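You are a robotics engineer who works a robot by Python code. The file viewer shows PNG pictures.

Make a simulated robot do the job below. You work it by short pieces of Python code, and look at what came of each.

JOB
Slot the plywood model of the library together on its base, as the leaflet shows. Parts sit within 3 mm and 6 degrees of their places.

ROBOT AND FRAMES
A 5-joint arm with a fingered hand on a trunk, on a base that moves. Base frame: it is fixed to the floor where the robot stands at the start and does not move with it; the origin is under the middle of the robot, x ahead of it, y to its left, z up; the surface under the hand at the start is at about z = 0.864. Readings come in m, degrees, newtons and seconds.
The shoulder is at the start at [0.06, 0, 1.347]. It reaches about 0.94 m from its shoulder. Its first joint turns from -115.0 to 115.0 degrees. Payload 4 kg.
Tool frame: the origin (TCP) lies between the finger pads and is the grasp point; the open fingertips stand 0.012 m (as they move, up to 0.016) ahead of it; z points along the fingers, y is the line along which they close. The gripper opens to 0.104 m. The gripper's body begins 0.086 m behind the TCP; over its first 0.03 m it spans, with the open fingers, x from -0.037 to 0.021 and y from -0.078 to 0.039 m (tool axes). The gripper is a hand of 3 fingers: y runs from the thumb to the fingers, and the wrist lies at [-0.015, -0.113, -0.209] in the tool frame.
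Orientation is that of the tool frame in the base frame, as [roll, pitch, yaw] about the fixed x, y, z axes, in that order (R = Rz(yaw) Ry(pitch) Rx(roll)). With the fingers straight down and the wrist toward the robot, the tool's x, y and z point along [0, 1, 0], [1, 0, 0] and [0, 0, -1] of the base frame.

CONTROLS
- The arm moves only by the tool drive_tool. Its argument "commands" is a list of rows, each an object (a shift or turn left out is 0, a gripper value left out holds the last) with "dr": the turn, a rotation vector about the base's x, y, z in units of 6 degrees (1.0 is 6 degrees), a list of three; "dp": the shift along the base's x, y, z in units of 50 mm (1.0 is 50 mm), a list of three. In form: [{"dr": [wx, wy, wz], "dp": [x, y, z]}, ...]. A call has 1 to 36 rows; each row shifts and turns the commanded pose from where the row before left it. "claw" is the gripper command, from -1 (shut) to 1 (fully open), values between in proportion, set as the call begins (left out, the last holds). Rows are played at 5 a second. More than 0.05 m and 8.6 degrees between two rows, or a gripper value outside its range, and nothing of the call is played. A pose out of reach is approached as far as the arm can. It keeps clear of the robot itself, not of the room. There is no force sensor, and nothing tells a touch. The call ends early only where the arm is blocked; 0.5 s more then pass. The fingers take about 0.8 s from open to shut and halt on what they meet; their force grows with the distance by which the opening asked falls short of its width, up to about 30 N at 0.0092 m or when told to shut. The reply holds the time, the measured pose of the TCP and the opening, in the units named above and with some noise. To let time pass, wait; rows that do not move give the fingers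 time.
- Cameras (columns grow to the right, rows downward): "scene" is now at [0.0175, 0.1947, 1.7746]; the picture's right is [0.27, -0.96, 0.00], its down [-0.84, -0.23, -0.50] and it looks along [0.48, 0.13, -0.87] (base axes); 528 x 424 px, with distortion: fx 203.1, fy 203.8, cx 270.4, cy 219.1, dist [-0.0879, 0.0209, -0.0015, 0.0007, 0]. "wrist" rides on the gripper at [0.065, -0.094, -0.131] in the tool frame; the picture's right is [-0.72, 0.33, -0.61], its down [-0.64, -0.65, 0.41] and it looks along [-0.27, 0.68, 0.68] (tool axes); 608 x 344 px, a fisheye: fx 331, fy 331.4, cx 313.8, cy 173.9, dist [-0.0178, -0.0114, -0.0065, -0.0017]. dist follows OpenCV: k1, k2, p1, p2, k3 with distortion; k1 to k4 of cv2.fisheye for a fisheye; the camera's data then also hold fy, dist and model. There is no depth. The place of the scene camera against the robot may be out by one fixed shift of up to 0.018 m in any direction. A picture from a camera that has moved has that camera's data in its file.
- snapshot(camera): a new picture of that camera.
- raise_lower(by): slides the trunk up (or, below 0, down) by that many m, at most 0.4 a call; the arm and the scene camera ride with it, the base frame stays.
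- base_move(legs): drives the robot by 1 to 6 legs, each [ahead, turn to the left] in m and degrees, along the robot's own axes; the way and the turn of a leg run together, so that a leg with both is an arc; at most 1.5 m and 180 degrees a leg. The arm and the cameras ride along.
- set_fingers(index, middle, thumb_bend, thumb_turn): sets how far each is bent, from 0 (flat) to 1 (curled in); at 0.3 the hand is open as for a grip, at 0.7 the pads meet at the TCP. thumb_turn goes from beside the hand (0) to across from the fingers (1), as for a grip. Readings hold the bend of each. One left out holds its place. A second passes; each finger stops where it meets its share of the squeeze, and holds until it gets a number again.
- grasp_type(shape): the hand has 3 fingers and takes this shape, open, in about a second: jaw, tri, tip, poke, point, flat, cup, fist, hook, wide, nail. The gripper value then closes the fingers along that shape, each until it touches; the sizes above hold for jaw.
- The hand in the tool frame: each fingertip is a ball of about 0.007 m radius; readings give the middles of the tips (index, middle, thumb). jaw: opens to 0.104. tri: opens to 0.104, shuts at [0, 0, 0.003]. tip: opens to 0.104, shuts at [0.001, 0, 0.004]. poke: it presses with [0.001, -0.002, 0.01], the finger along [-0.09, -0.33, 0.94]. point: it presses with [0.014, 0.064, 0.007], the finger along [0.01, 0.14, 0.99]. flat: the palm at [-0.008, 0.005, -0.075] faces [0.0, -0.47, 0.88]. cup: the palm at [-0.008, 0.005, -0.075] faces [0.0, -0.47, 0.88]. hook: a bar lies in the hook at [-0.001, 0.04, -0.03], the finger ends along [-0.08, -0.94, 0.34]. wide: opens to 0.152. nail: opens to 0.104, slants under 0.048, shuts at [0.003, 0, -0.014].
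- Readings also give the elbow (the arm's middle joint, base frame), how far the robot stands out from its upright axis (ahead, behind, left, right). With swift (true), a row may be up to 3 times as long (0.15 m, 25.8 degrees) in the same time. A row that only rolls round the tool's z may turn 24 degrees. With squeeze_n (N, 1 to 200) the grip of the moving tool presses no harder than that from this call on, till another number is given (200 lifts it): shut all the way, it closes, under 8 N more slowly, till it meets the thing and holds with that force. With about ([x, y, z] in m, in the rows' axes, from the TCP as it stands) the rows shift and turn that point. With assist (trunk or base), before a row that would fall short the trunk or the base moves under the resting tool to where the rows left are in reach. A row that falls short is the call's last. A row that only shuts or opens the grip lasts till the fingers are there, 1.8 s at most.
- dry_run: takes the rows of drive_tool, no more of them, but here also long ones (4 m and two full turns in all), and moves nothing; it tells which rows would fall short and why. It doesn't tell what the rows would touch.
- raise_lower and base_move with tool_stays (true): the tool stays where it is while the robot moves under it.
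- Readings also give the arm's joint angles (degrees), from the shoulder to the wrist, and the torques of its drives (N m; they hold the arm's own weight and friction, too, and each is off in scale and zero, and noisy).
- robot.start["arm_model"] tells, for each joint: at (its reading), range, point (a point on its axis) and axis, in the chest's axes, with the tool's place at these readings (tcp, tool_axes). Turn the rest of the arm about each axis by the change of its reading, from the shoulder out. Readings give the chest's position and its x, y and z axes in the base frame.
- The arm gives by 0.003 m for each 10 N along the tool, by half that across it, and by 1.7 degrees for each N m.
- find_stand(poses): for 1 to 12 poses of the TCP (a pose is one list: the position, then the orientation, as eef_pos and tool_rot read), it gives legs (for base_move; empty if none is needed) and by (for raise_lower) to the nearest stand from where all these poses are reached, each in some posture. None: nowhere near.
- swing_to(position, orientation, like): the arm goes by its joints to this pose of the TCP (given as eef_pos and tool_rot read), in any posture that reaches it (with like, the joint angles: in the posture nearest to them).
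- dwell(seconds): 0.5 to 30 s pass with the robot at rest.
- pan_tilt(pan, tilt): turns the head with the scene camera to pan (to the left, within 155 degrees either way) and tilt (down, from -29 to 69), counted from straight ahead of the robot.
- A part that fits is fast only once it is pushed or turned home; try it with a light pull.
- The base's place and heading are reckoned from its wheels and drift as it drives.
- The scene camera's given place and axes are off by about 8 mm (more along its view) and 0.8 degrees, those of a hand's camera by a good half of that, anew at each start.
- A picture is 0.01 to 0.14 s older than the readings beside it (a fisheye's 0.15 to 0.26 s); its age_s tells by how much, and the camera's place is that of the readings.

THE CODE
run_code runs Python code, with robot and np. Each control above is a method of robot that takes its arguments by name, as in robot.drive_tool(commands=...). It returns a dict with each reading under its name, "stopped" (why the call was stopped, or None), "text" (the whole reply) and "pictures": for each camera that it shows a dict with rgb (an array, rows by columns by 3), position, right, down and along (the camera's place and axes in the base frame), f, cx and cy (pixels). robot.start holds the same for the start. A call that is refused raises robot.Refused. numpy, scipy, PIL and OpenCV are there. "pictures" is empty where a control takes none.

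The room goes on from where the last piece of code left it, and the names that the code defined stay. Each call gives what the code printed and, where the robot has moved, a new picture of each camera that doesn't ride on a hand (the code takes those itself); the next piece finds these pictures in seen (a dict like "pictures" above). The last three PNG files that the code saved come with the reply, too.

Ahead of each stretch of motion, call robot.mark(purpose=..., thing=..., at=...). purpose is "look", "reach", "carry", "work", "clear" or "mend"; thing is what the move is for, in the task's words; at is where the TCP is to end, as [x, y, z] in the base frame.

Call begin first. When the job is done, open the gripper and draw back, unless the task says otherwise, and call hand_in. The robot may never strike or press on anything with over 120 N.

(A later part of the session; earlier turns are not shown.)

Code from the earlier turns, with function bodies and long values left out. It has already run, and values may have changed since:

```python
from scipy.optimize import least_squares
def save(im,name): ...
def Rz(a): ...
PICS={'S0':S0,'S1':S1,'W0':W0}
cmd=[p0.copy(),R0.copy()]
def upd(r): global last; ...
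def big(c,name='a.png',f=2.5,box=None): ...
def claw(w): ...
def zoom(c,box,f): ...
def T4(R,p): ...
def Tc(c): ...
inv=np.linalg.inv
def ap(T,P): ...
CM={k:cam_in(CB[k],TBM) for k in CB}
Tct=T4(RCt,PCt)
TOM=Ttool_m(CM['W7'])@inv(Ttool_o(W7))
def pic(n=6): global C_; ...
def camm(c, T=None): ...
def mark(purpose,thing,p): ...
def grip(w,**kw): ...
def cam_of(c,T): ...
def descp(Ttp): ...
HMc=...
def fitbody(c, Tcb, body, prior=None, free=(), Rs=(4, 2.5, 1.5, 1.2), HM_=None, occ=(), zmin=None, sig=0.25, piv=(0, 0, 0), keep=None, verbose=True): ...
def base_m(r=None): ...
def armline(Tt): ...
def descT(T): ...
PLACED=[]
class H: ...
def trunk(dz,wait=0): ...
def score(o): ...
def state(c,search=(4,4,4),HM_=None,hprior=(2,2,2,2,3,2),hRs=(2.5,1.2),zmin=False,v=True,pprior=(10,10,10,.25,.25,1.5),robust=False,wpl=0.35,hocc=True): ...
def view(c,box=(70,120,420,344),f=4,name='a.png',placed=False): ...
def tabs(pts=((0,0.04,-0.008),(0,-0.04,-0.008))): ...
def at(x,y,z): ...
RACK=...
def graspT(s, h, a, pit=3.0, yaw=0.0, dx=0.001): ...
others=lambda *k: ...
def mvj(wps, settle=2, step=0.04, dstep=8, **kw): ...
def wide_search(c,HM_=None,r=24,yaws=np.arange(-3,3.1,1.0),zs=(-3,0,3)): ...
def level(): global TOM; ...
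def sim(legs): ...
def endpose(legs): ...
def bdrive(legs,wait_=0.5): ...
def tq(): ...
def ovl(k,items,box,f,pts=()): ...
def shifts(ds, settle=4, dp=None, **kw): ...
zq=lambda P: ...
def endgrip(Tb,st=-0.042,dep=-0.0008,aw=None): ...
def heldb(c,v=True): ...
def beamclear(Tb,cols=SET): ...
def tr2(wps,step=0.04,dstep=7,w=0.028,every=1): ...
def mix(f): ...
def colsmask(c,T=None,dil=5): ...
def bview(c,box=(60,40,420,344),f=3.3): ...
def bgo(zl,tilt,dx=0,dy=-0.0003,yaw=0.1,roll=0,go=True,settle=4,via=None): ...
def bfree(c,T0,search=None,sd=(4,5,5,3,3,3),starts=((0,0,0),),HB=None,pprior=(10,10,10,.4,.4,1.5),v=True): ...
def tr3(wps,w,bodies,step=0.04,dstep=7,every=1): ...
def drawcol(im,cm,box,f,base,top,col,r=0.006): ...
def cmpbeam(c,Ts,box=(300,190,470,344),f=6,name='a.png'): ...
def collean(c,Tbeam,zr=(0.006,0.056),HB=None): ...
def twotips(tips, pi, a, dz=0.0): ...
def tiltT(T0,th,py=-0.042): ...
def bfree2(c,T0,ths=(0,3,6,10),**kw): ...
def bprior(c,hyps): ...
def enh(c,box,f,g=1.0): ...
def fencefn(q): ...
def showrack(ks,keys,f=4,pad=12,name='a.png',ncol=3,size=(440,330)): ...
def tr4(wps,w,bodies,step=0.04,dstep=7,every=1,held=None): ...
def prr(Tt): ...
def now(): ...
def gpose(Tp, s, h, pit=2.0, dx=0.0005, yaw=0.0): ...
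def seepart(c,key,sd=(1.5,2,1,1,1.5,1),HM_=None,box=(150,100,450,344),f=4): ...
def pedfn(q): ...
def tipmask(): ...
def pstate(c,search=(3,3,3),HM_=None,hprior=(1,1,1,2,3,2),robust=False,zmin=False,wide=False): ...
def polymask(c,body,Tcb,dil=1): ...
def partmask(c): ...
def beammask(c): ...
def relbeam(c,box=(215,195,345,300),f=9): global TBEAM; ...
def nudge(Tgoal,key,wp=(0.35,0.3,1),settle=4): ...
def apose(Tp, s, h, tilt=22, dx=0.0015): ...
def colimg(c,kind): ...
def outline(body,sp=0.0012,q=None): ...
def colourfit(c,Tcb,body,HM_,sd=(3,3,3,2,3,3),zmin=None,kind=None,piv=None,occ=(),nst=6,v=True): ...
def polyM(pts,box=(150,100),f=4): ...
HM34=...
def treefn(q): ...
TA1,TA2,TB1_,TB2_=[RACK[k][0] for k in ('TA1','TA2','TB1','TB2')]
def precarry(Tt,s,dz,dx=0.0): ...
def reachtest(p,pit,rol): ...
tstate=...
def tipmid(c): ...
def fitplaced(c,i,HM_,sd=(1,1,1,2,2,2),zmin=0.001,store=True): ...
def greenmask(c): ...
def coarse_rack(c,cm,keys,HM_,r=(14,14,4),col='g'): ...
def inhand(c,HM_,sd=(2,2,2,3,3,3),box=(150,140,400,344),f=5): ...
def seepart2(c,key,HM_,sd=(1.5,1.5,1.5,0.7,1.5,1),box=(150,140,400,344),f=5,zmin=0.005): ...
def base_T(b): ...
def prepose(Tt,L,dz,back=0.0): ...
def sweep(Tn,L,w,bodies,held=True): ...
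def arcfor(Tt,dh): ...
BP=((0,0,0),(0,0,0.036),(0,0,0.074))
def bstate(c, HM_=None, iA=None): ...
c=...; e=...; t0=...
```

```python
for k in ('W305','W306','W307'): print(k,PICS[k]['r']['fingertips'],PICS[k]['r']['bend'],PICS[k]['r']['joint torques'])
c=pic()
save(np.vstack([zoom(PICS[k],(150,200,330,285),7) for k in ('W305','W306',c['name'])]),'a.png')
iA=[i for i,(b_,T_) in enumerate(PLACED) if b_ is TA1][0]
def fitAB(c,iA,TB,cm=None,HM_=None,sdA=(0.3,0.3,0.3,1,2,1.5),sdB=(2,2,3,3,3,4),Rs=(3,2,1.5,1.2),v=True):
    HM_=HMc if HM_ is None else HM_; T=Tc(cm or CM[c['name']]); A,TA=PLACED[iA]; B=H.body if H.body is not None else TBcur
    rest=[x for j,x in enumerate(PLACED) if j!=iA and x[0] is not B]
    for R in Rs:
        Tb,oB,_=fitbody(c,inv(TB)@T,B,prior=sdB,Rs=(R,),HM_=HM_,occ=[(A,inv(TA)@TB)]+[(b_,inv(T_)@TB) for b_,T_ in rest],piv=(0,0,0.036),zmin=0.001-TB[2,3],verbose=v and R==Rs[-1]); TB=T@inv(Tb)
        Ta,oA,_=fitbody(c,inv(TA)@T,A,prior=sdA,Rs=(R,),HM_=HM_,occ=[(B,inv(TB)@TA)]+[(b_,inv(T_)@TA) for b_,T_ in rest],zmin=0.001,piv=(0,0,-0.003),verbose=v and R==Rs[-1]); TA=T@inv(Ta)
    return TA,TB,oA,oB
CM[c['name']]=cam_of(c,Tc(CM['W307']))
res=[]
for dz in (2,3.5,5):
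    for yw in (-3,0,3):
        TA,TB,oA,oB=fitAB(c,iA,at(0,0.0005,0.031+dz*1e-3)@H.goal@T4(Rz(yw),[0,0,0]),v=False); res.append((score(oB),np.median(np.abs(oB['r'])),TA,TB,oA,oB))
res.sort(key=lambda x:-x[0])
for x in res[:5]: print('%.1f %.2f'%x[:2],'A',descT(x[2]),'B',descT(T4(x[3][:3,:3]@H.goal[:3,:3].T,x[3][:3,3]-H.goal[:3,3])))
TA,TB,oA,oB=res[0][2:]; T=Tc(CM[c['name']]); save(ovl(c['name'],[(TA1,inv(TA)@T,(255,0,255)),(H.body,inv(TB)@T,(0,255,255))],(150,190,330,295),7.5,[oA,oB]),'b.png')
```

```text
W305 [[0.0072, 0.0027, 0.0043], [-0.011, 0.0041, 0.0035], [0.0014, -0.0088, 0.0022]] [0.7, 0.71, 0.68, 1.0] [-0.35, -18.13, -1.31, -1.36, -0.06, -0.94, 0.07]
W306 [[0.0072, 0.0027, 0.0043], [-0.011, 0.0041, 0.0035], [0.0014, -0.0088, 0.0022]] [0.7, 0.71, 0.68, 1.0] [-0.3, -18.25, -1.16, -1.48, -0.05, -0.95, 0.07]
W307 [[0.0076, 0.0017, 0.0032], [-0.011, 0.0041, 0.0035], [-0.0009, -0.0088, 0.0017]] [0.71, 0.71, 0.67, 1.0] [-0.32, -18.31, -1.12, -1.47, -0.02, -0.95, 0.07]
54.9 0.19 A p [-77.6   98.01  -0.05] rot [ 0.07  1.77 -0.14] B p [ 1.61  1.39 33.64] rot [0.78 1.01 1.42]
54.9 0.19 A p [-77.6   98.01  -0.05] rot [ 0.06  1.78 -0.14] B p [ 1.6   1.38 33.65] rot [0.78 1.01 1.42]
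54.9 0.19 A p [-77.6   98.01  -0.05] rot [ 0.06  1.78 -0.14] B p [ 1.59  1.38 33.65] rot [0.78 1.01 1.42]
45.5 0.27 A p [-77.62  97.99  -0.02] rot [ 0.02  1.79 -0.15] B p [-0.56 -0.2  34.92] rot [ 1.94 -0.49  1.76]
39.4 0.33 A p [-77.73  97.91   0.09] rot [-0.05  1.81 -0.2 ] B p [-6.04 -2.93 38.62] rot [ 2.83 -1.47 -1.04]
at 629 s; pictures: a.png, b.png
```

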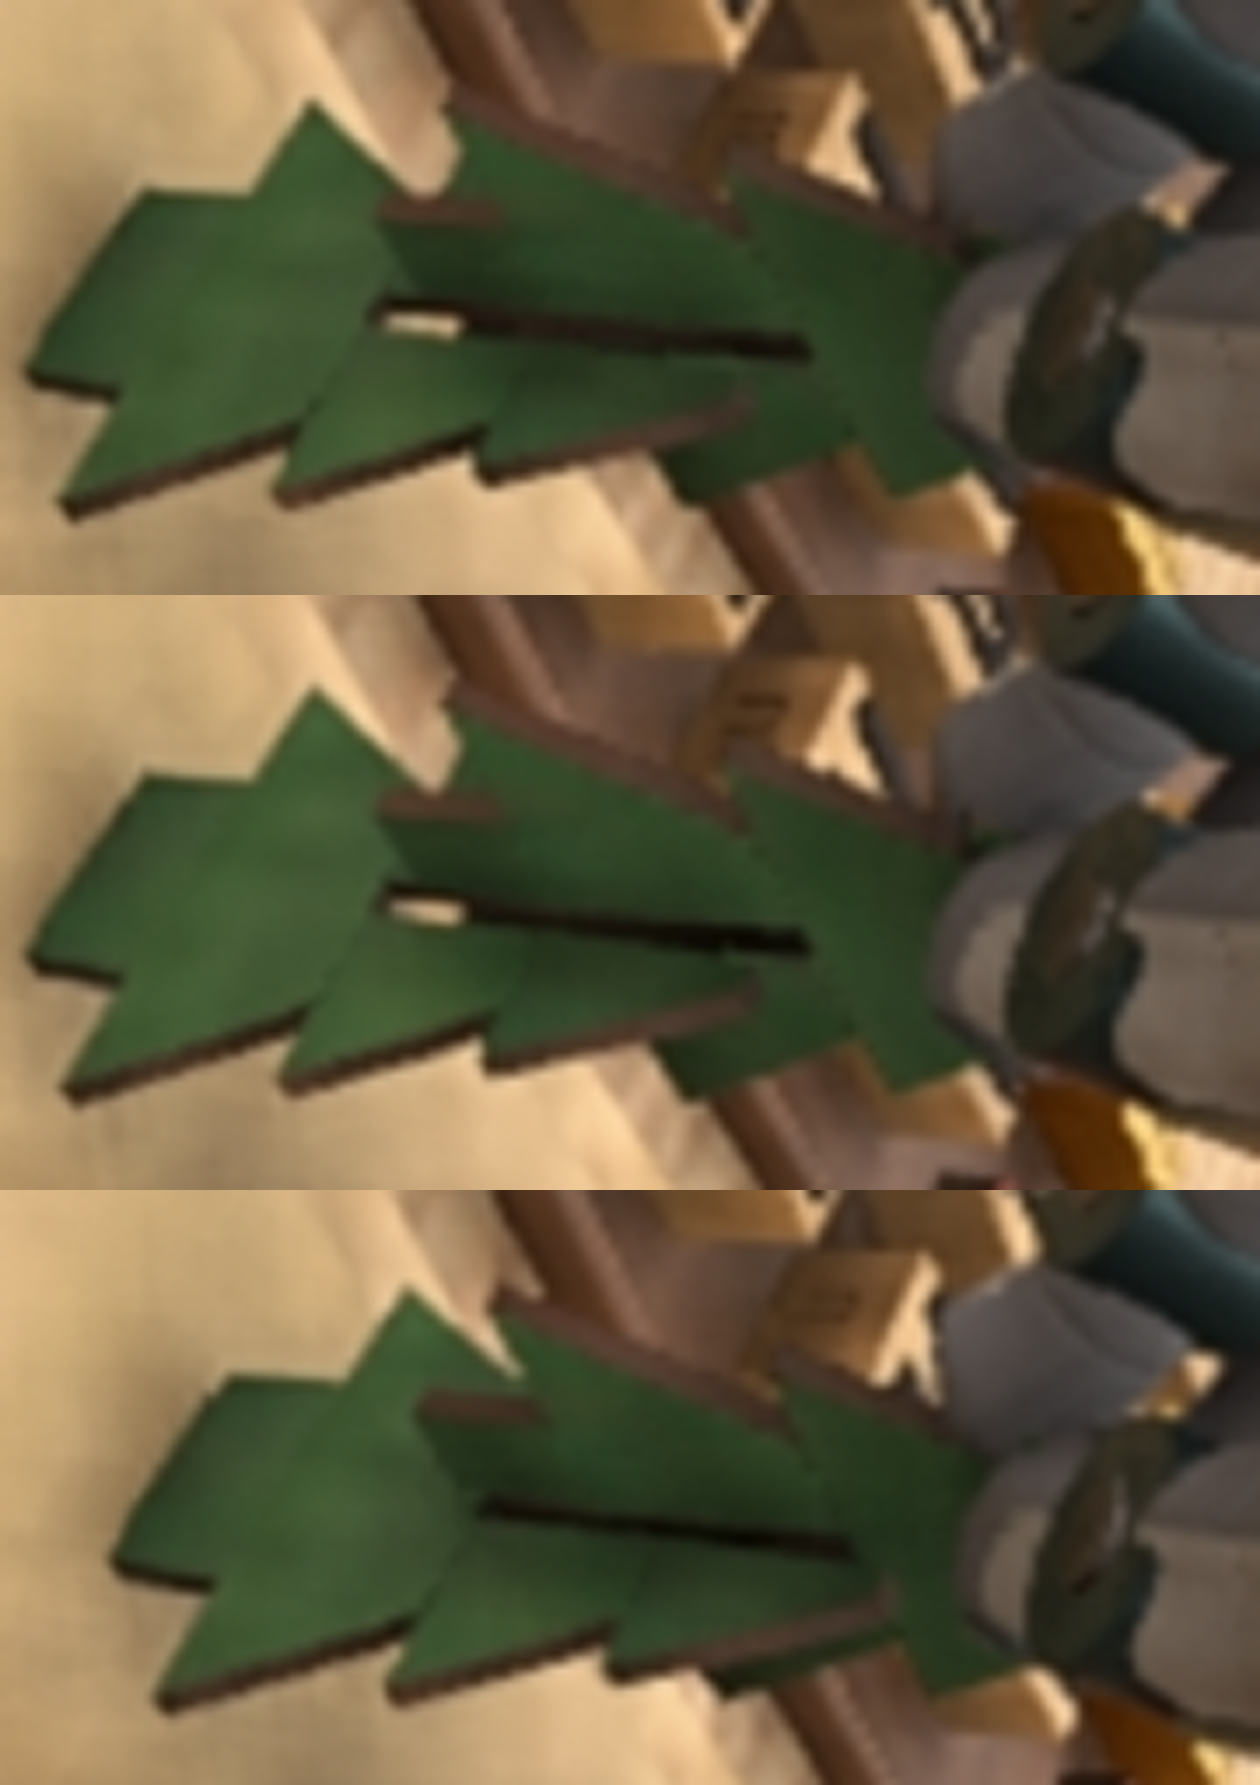

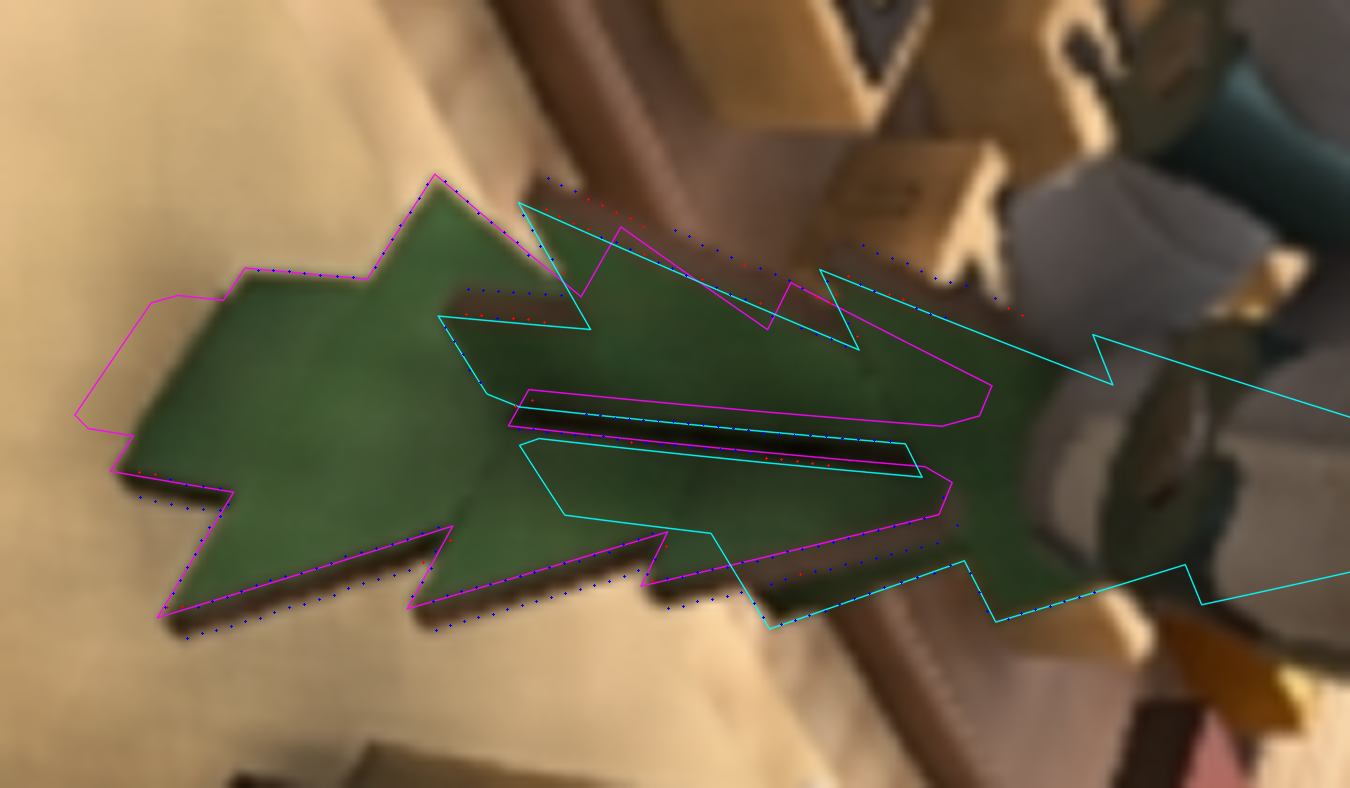

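```python
def abstate(c,iA,HM_=None,box=(150,180,330,295)):
    HM_=HMc if HM_ is None else HM_; level(); Bd=H.body; msk=partmask(c); H.body=None
    try: cm=state(c,search=(2,2,2),HM_=HM_|colsmask(c)|msk,pprior=(10,10,10,.4,.4,1.5))
    finally: H.body=Bd
    T=Tc(cm); TA,TB,oA,oB=fitAB(c,iA,T@inv(H.Tcb),sdB=(1,1.5,2,2,2,3)); PLACED[iA]=(PLACED[iA][0],TA); H.Tcb=inv(TB)@T; H.Ttp=Tct@inv(H.Tcb); H.T=TB
    print('   A',descT(TA),'B',descT(T4(TB[:3,:3]@H.goal[:3,:3].T,TB[:3,3]-H.goal[:3,3])),descp(H.Ttp)); tipmid(c); print('  ',c['r']['fingertips'])
    save(ovl(c['name'],[(PLACED[iA][0],inv(TA)@T,(255,0,255)),(H.body,H.Tcb,(0,255,255))],box,7.5,[oA,oB]),'b.png'); return TA,TB
PLACED[iA]=(TA1,TA); H.Tcb=inv(TB)@T; kprev=c['name']
c=trunk(-7,0.5); print((tq()-t0).round(2)); TA,TB=abstate(c,iA)
save(np.vstack([zoom(PICS[k],(150,200,330,285),7) for k in (kprev,c['name'])]),'a.png')
```

```text
W309 t 630.6   trunk -7 read -5.7 dJ [ 0.   0.2 -0.2  0.1  0. ] tq [-0.33, -17.86, -1.51, -0.93, 0.08]
[-0.03  0.39 -0.03  0.02  0.01]
  scene plate:66/0.04 front wall:70/0.15 side wall L:104/0.15 roof:75/0.19 beam:40/0.22 pediment:6/0.64 tree A1:102/0.16 e [ 0.02 -0.37  0.12 -0.59  0.3  -0.01] sd [0.15 0.18 0.25 0.13 0.12 0.1 ]
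  tool p [-84.1  103.23  85.92] yaw 93.68 pit 5.94 a -34.55 vis-aim [0.31 0.79 0.36] [-0.06 -0.04 -0.  ] vis-read [-0.5 -1.5  0.5]
  fit tree B2 n 107 mad 0.16 e [-0.05  0.07  0.02 -0.1  -0.07 -0.01] sd [0.48 0.64 0.46 0.85 0.51 0.52] 
  fit tree A1 n 171 mad 0.16 e [-0.03 -0.04  0.02 -0.07  0.05 -0.04] sd [0.18 0.16 0.19 0.22 0.27 0.25] 
   A p [-77.5   98.18   0.23] rot [-0.77  2.15  0.19] B p [ 1.56  2.29 27.07] rot [1.32 0.82 1.04] in hand (fwd,left,up) [ -9.4   26.8  -52.19] rot xyz [35.16  5.26 -1.21]
  tips in part [[6.4, 13.0, 51.8], [8.7, -2.3, 62.5], [-4.5, 6.7, 56.5]] mid 1.49
   [[0.0076, 0.0017, 0.0032], [-0.011, 0.0041, 0.0035], [-0.0003, -0.0091, 0.0019]]
at 631 s; pictures: scene, b.png, a.png
```

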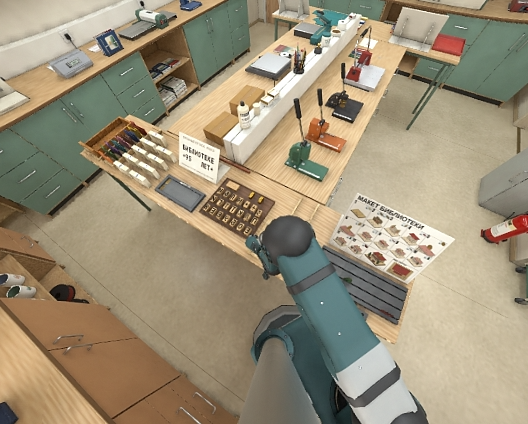

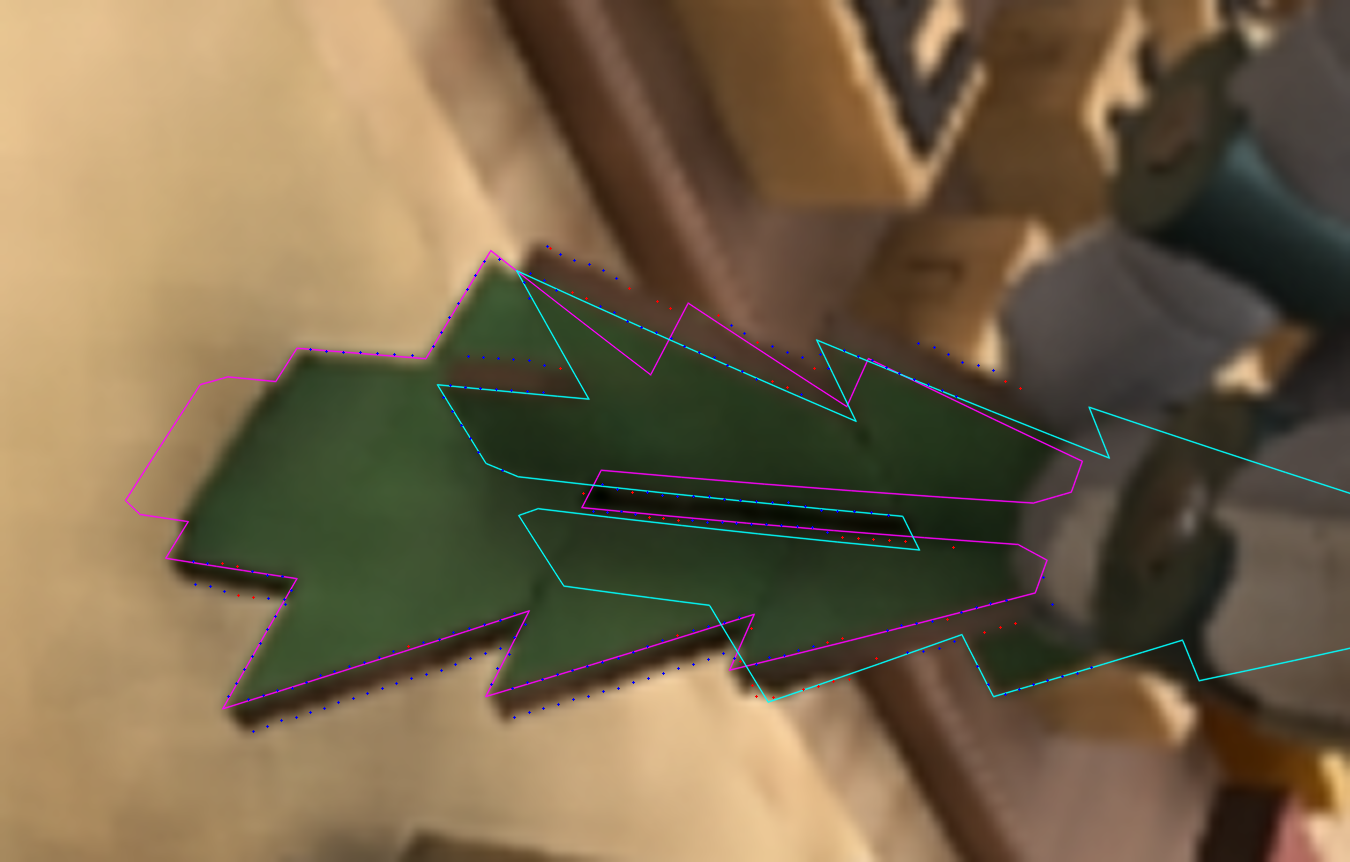

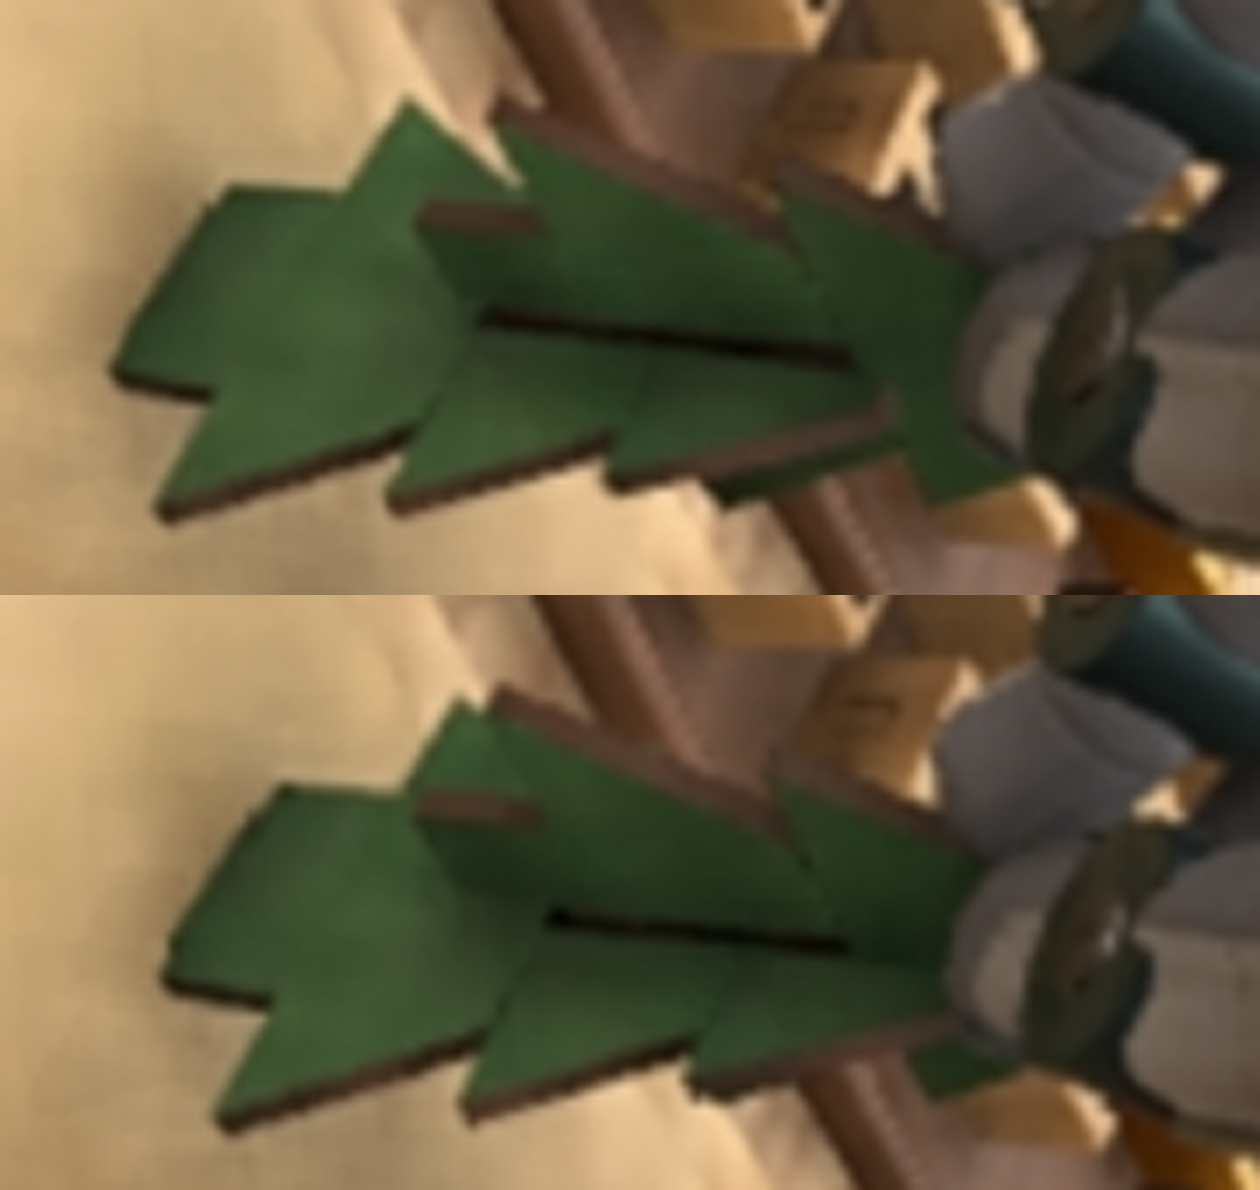

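```python
c=shifts([(-1.1,-1.2,-4.0)]); print((tq()-t0).round(2)); TA,TB=abstate(c,iA); big(c,'a.png',7,(150,200,330,285))
```

```text
W310 t 631.8  tq [-0.2, -18.39, -1.51, -0.94, 0.05]
[ 0.1  -0.14 -0.03  0.01 -0.02]
  scene plate:67/0.05 front wall:64/0.18 side wall L:109/0.15 roof:74/0.19 beam:38/0.20 pediment:4/0.65 tree A1:84/0.90 e [-1.9  -1.03  1.62 -0.54  0.22 -0.12] sd [0.15 0.18 0.25 0.13 0.12 0.1 ]
  tool p [-85.73 102.32  81.72] yaw 93.72 pit 5.97 a -34.48 vis-aim [-0.53  0.29 -0.19] [0.03 0.07 0.01] vis-read [-0.6  0.1 -1. ]
  fit tree B2 n 99 mad 0.26 e [ 0.11 -0.07 -0.04  0.18 -0.56 -0.45] sd [0.48 0.57 0.42 0.41 0.35 0.36] 
  fit tree A1 n 150 mad 0.14 e [-0.    0.   -0.01  0.01  0.01  0.02] sd [0.19 0.17 0.21 0.3  0.34 0.31] 
   A p [-77.62  98.12   0.13] rot [-0.7   1.23 -0.49] B p [-1.08  2.59 23.49] rot [ 5.13  0.08 -4.35] in hand (fwd,left,up) [ -8.11  27.24 -51.29] rot xyz [33.92  3.23 -7.55]
  tips in part [[9.5, 9.2, 52.2], [9.4, -1.8, 61.5], [-2.7, 4.5, 55.2]] mid 3.40
   [[0.0045, 0.0034, 0.0038], [-0.0097, 0.0019, 0.0022], [0.0003, -0.0093, 0.0028]]
at 632 s; pictures: scene, b.png, a.png
```

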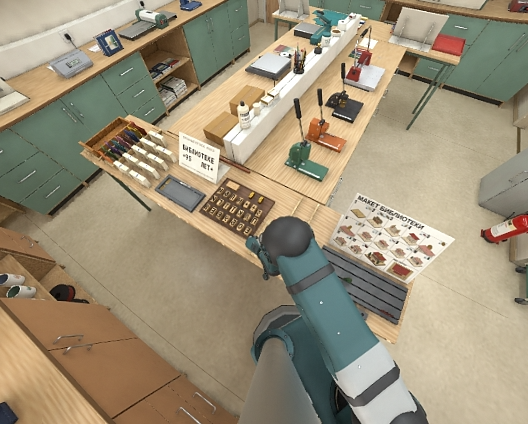

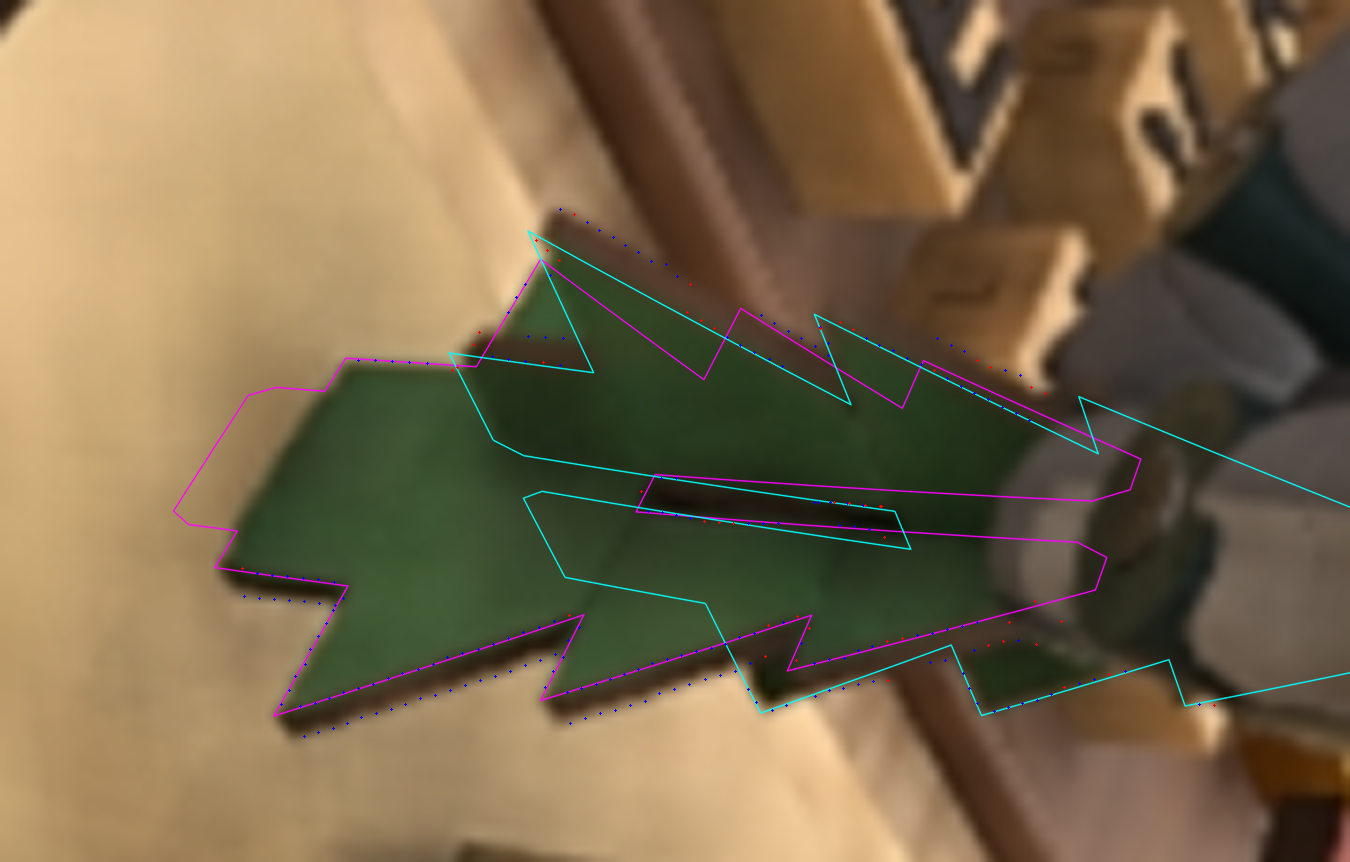

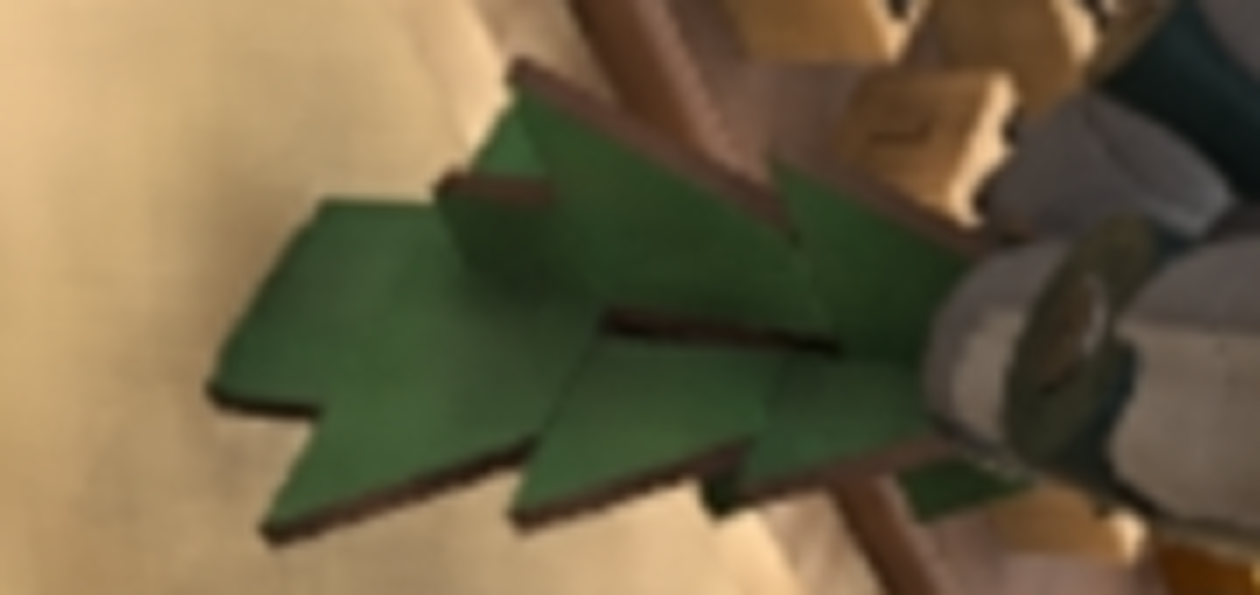

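```python
mark('clear','tree B',now()[0]+[0,0,0.06]); c=grip(0.009,n=3); r=upd(robot.dwell(seconds=0.5)); c=pic(); big(c,'a.png',7,(150,190,330,295))
```

```text
W311 t 633.3  open 0.0097 [[0.006, 0.0112, 0.004], [-0.012, 0.0111, 0.0031], [0.0008, -0.0131, 0.0028]] [0.67, 0.68, 0.66, 1.0] tq [-0.29, -18.27, -1.45, -0.95, 0.08]
at 634 s; pictures: scene, a.png
```

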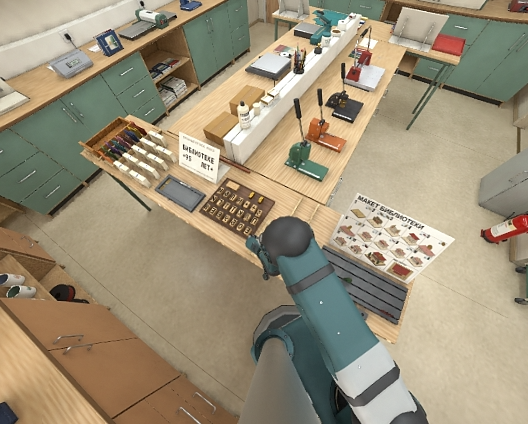

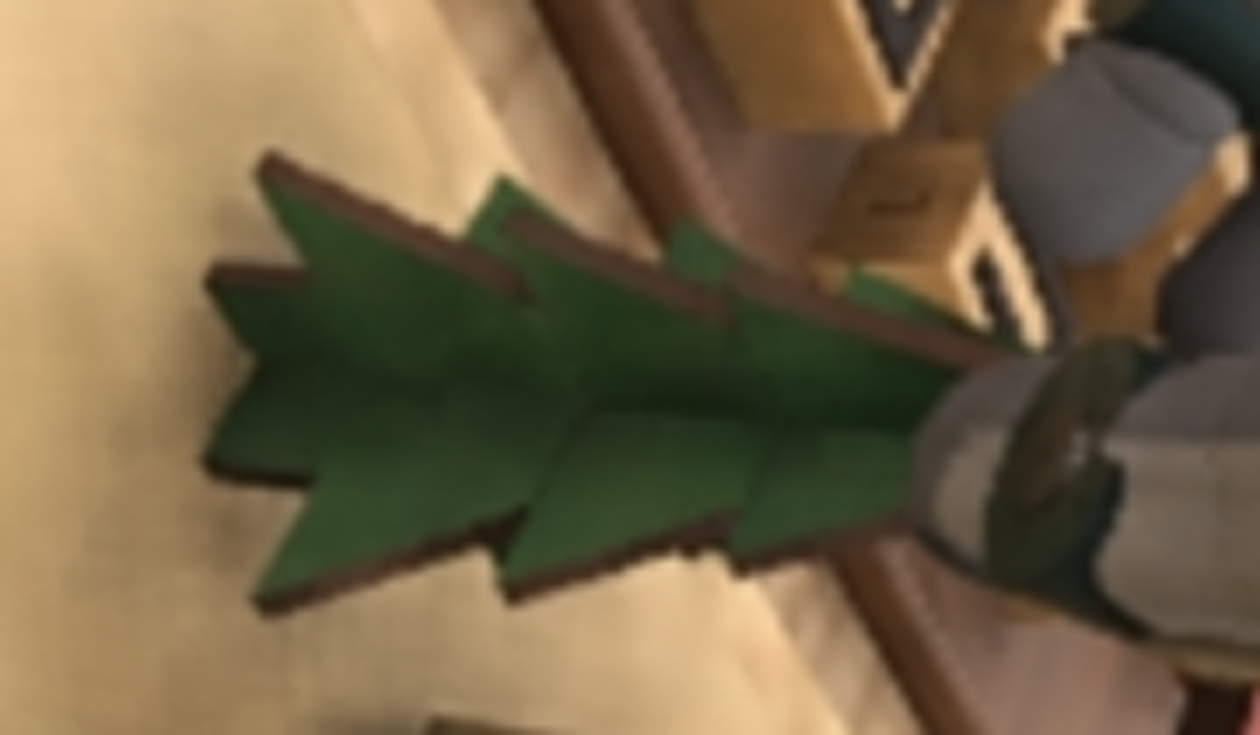

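```python
TBcur=H.body; H.body=None; level(); PLACED[iA]=(TA1,at(-0.07785,0.098,0)); PLACED.append((TBcur,H.goal.copy()))
HMr=HMc|HM34
cm=state(c,search=(2,2,2),HM_=HMr|colsmask(c),pprior=(10,10,10,.4,.4,1.5)); T=Tc(cm)
def seatB(c,iA,HM_,box=(150,190,330,295),f=7.5,yaws=(-9,-6,-3,0,3,6,9)):
    res=[]; T=Tc(CM[c['name']])
    for yw in yaws:
        TA,TB,oA,oB=fitAB(c,iA,H.goal@T4(Rz(yw),[0,0,0]),HM_=HM_,sdB=(0.4,0.4,0.4,0.7,0.7,3),Rs=(2,1.5,1.2),v=False); res.append((score(oB),np.median(np.abs(oB['r'])),len(oB['r']),TA,TB,oA,oB))
    res.sort(key=lambda x:-x[0])
    for x in res[:4]: print('%.1f %.2f %d'%x[:3],'A',descT(x[3]),'B',descT(T4(x[4][:3,:3]@H.goal[:3,:3].T,x[4][:3,3]-H.goal[:3,3])))
    TA,TB,oA,oB=res[0][3:]; save(ovl(c['name'],[(PLACED[iA][0],inv(TA)@T,(255,0,255)),(TBcur,inv(TB)@T,(0,255,255))],box,f,[oA,oB]),'b.png'); return TA,TB
TA,TB=seatB(c,iA,HMr)
```

```text
scene plate:61/0.05 front wall:49/0.15 side wall L:108/0.14 roof:29/0.22 beam:36/0.15 pediment:5/0.76 tree A1:148/0.26 tree B2:109/0.62 e [ 0.42  0.06 -0.33 -0.49  0.27  0.01] sd [0.16 0.18 0.26 0.13 0.13 0.11]
  tool p [-85.58 102.52  81.45] yaw 93.71 pit 5.92 a -34.54  vis-read [ 0.2  0.3 -0.2]
55.0 0.16 116 A p [-77.98  97.83  -0.1 ] rot [-0.21  0.5   0.05] B p [-0.05 -0.08 -0.15] rot [-0.28  0.08 -1.27]
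54.4 0.17 115 A p [-78.    97.83  -0.1 ] rot [-0.31  0.64 -0.01] B p [-0.1  -0.17 -0.13] rot [-0.27  0.05 -1.46]
53.5 0.17 112 A p [-78.    97.83  -0.1 ] rot [-0.31  0.64 -0.01] B p [-0.11 -0.19 -0.06] rot [-0.25  0.03 -1.43]
53.4 0.17 114 A p [-78.    97.83  -0.1 ] rot [-0.31  0.64 -0.01] B p [-0.08 -0.19 -0.12] rot [-0.27  0.03 -1.54]
at 634 s; pictures: b.png
```

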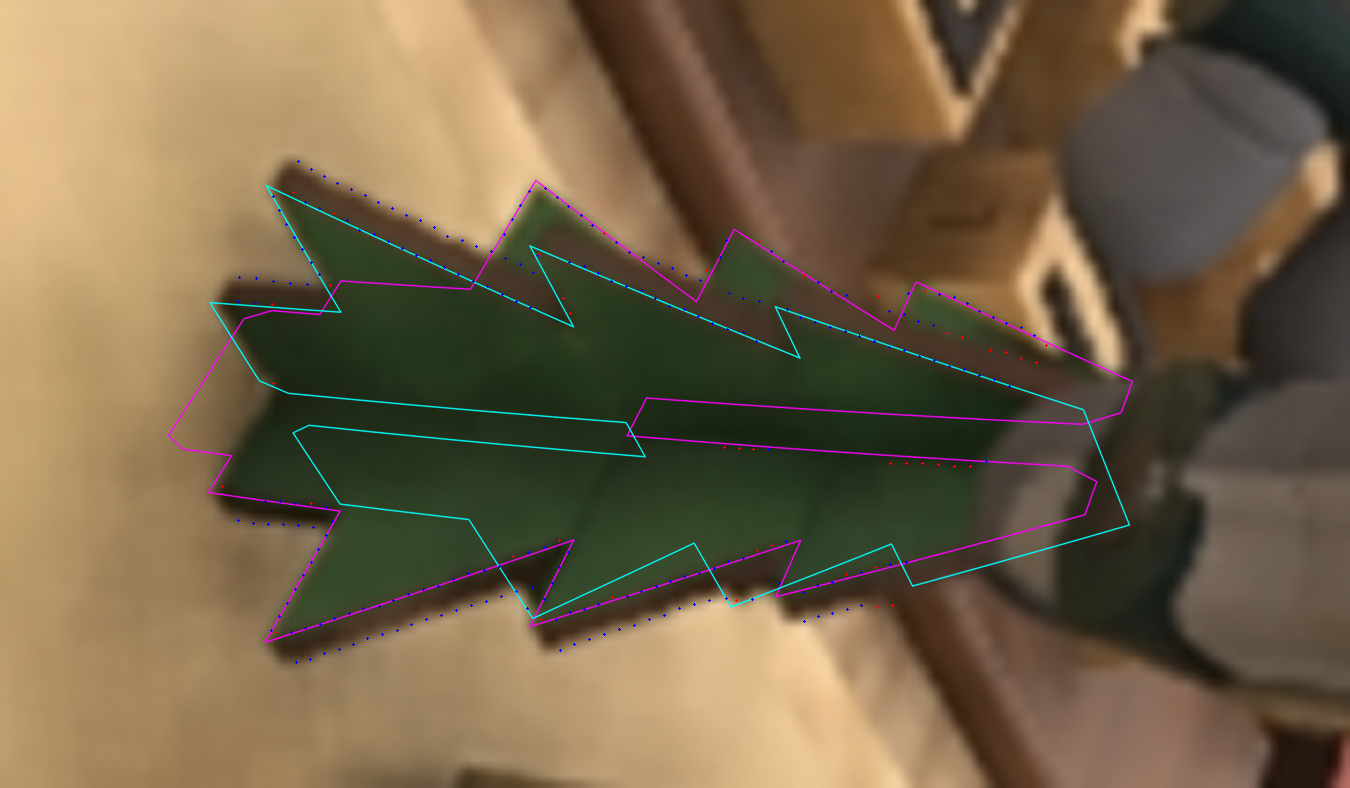

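```python
PLACED[iA]=(TA1,TA); PLACED[-1]=(TBcur,TB); level(); Tp=RACK['TB1'][1]
Gt=Tp@graspT(0.0082,0.0640,-34,2,0,0.0005); w,d=armline(Gt); print(w,np.degrees(np.arctan2(d[1],d[0])))
x,y,h=base_m(); hf=-89.5; dh=hf-h
def f(v):
    e=endpose([[v[0],dh],[v[1],0]]); S=e[:2]+0.06*np.array([np.cos(np.radians(hf)),np.sin(np.radians(hf))]); u=w-S; return [e[0]+0.49,u[0]*d[1]-u[1]*d[0]]
v=least_squares(f,[-0.1,-0.3]).x; L=[[v[0],dh],[v[1],0]]; print(np.round(L,3)); sim(L)
p,pt,rl=now(); wps=[(p+[0,0,0.03],pt,rl,0.03),(p+[0,0,0.105],pt,rl)]
rows=tr4(wps,0.012,others()); Tn=at(0,0,0.105)@TOM@T4(cmd[1],cmd[0]); sweep(Tn,L,0.03,others(),held=False)
```

```text
[-0.1431 -0.2238] -35.56526906248589
[[ -0.127 -58.342]
 [ -0.311   0.   ]]
  end -0.490 0.084 -89.5 leg distance min 0.396 end 0.767 xmin -0.490
0 p [-85.58 102.52 111.45] yaw 93.70 pit 5.47 a -34.21 wd 0.462 [(26.6, 'tree A1', 'thumb')] 
1 p [-85.58 102.52 148.95] yaw 93.70 pit 5.47 a -34.21 wd 0.442 [(60.2, 'roof', 'thumb')] 
2 p [-85.58 102.52 186.45] yaw 93.70 pit 5.47 a -34.21 wd 0.424 [(94.6, 'roof', 'thumb')] 
every row is in reach
  sweep (35.4, 'dome B', 'thumb') leaflet 0.134
at 634 s; pictures: scene
```

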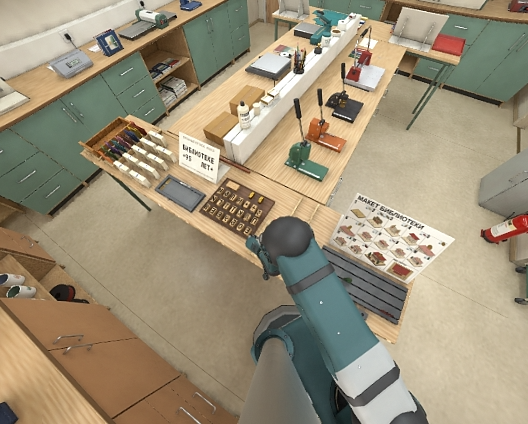

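```python
mark('clear','tree B',wps[-1][0]); c=mvj(wps,settle=1,dstep=7,claw=claw(0.03))
mark('reach','second tree B',Gt[:3,3]); c=bdrive([[L[0][0],L[0][1]/0.962],[L[1][0],0]]); CM[c['name']]=camm(c); print(now()); view(c,box=(0,0,608,344),f=2.2,name='b.png',placed=True)
```

```text
W313 t 635.1   open 0.0295 J [-90.9, 55.5, 117.3, -45.9, -44.4]
W314 t 640.7   base [ -0.4268  -0.3323 -31.158 ] -> [ -0.478    0.0883 -92.405 ]
(array([0.0689, 0.0008, 0.1851]), np.float64(16.126247886626693), np.float64(-44.335397696066195))
at 641 s; pictures: scene, b.png
```

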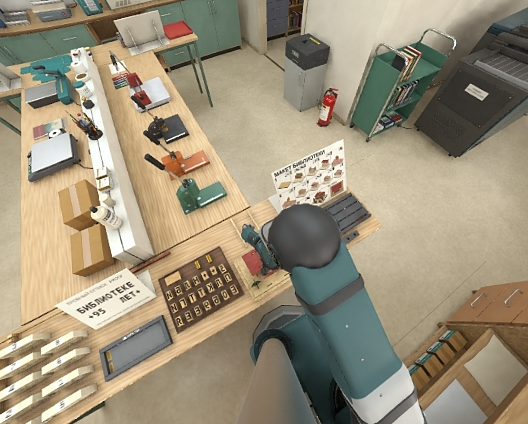

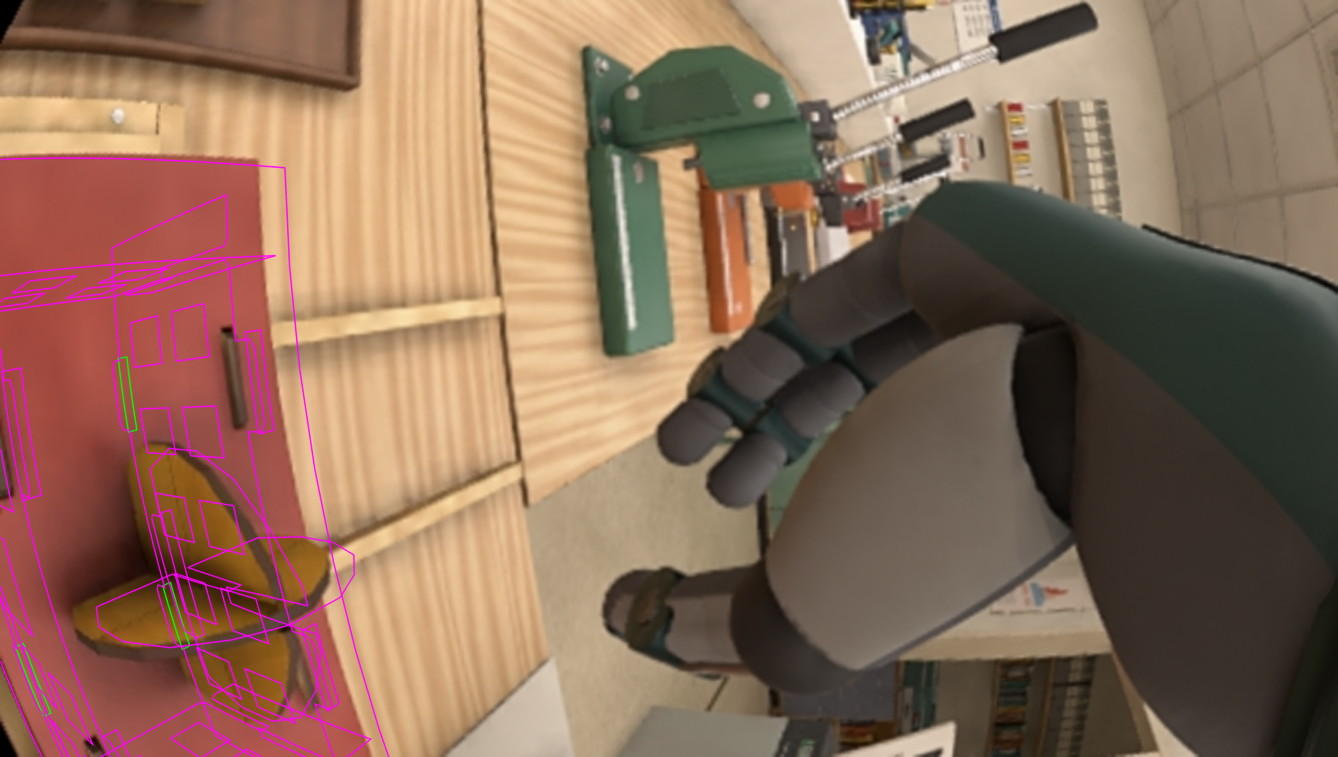

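```python
wide_search(c,HM34,r=12); level(); cm=state(c,search=(3,3,3),HM_=HM34,pprior=(10,10,10,.3,.3,1.0)); level(); print(base_m()); view(c,box=(0,0,304,344),f=3,name='b.png',placed=True)
Tp=RACK['TB1'][1]; pg,pit,rol,Tg=gpose(Tp,0.0068,0.0646,pit=2.0); print(pit,rol,(ap(inv(Tp)@Tg,[[0.006,0.0085,0.004],[-0.011,0.0085,0.004],[0,-0.0085,0.003]])*1e3).round(1).tolist())
p,pt,rl=now(); wps=[(np.array([0.04,-0.14,0.185]),(pt+pit)/2,(rl+rol)/2),(pg+[0.005,0.04,0.08],pit,rol),(pg+[0,0,0.038],pit,rol,0.03)]
rows=tr4(wps,0.03,others(),step=0.045)
```

```text
wide 300 352 0.0 [-4.5  1.5 -3. ]
  base [ -0.478    0.0883 -92.405 ] -> [ -0.473    0.0897 -93.1344]
  scene front wall:4/0.14 back wall:52/0.22 roof:205/0.13 dome A:151/0.33 dome B:155/0.21 e [-0.92 -0.15  0.42 -0.38  0.27 -0.03] sd [0.24 0.22 0.27 0.14 0.08 0.11]
  tool p [ 74.4   -2.73 187.4 ] yaw 31.93 pit 5.89 a -34.04  vis-read [ 0.  -0.  -0.1]
(np.float64(-0.47141073861819655), np.float64(0.0913970787046503), np.float64(-93.10591746842785))
p [ -23.3 -329.7   56.1] yaw -0.04 pit 1.98 a -36.02 [  0.03 -36.03   0.03]
14.335290770605491 -48.83081408474624 [[9.2, 9.3, 58.1], [8.9, -4.5, 68.1], [-7.9, 5.0, 61.9]]
0 p [ 65.8  -37.05 186.8 ] yaw 28.73 pit 5.06 a -34.42 wd 0.422 [(66.1, 'dome A', 'thumb')] 
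1 p [ 57.2  -71.37 186.2 ] yaw 25.42 pit 4.62 a -34.66 wd 0.420 [(81.2, 'dome A', 'thumb')] 
2 p [  48.6  -105.68  185.6 ] yaw 22.07 pit 4.18 a -34.90 wd 0.420 [(89.3, 'roof', 'index')] 
3 p [  40. -140.  185.] yaw 18.73 pit 3.74 a -35.13 wd 0.422 [(93.5, 'roof', 'index')] 
4 p [  25.43 -177.43  172.78] yaw 14.88 pit 3.30 a -35.36 wd 0.427 [(102.7, 'roof', 'index')] 
5 p [  10.85 -214.85  160.55] yaw 11.04 pit 2.86 a -35.59 wd 0.435 [(121.9, 'roof', 'index')] 
6 p [  -3.72 -252.28  148.32] yaw 7.25 pit 2.42 a -35.81 wd 0.446 [(100.7, 'tree B1', 'thumb')] 
7 p [ -18.3 -289.7  136.1] yaw 3.55 pit 1.98 a -36.02 wd 0.460 [(71.3, 'tree B1', 'thumb')] 
8 p [ -20.8 -309.7  115.1] yaw 1.72 pit 1.98 a -36.02 wd 0.479 [(45.8, 'tree B1', 'thumb')] 
9 p [ -23.3 -329.7   94.1] yaw -0.04 pit 1.98 a -36.02 wd 0.499 [(24.5, 'tree B1', 'index')] 
every row is in reach
at 641 s; pictures: scene, b.png
```

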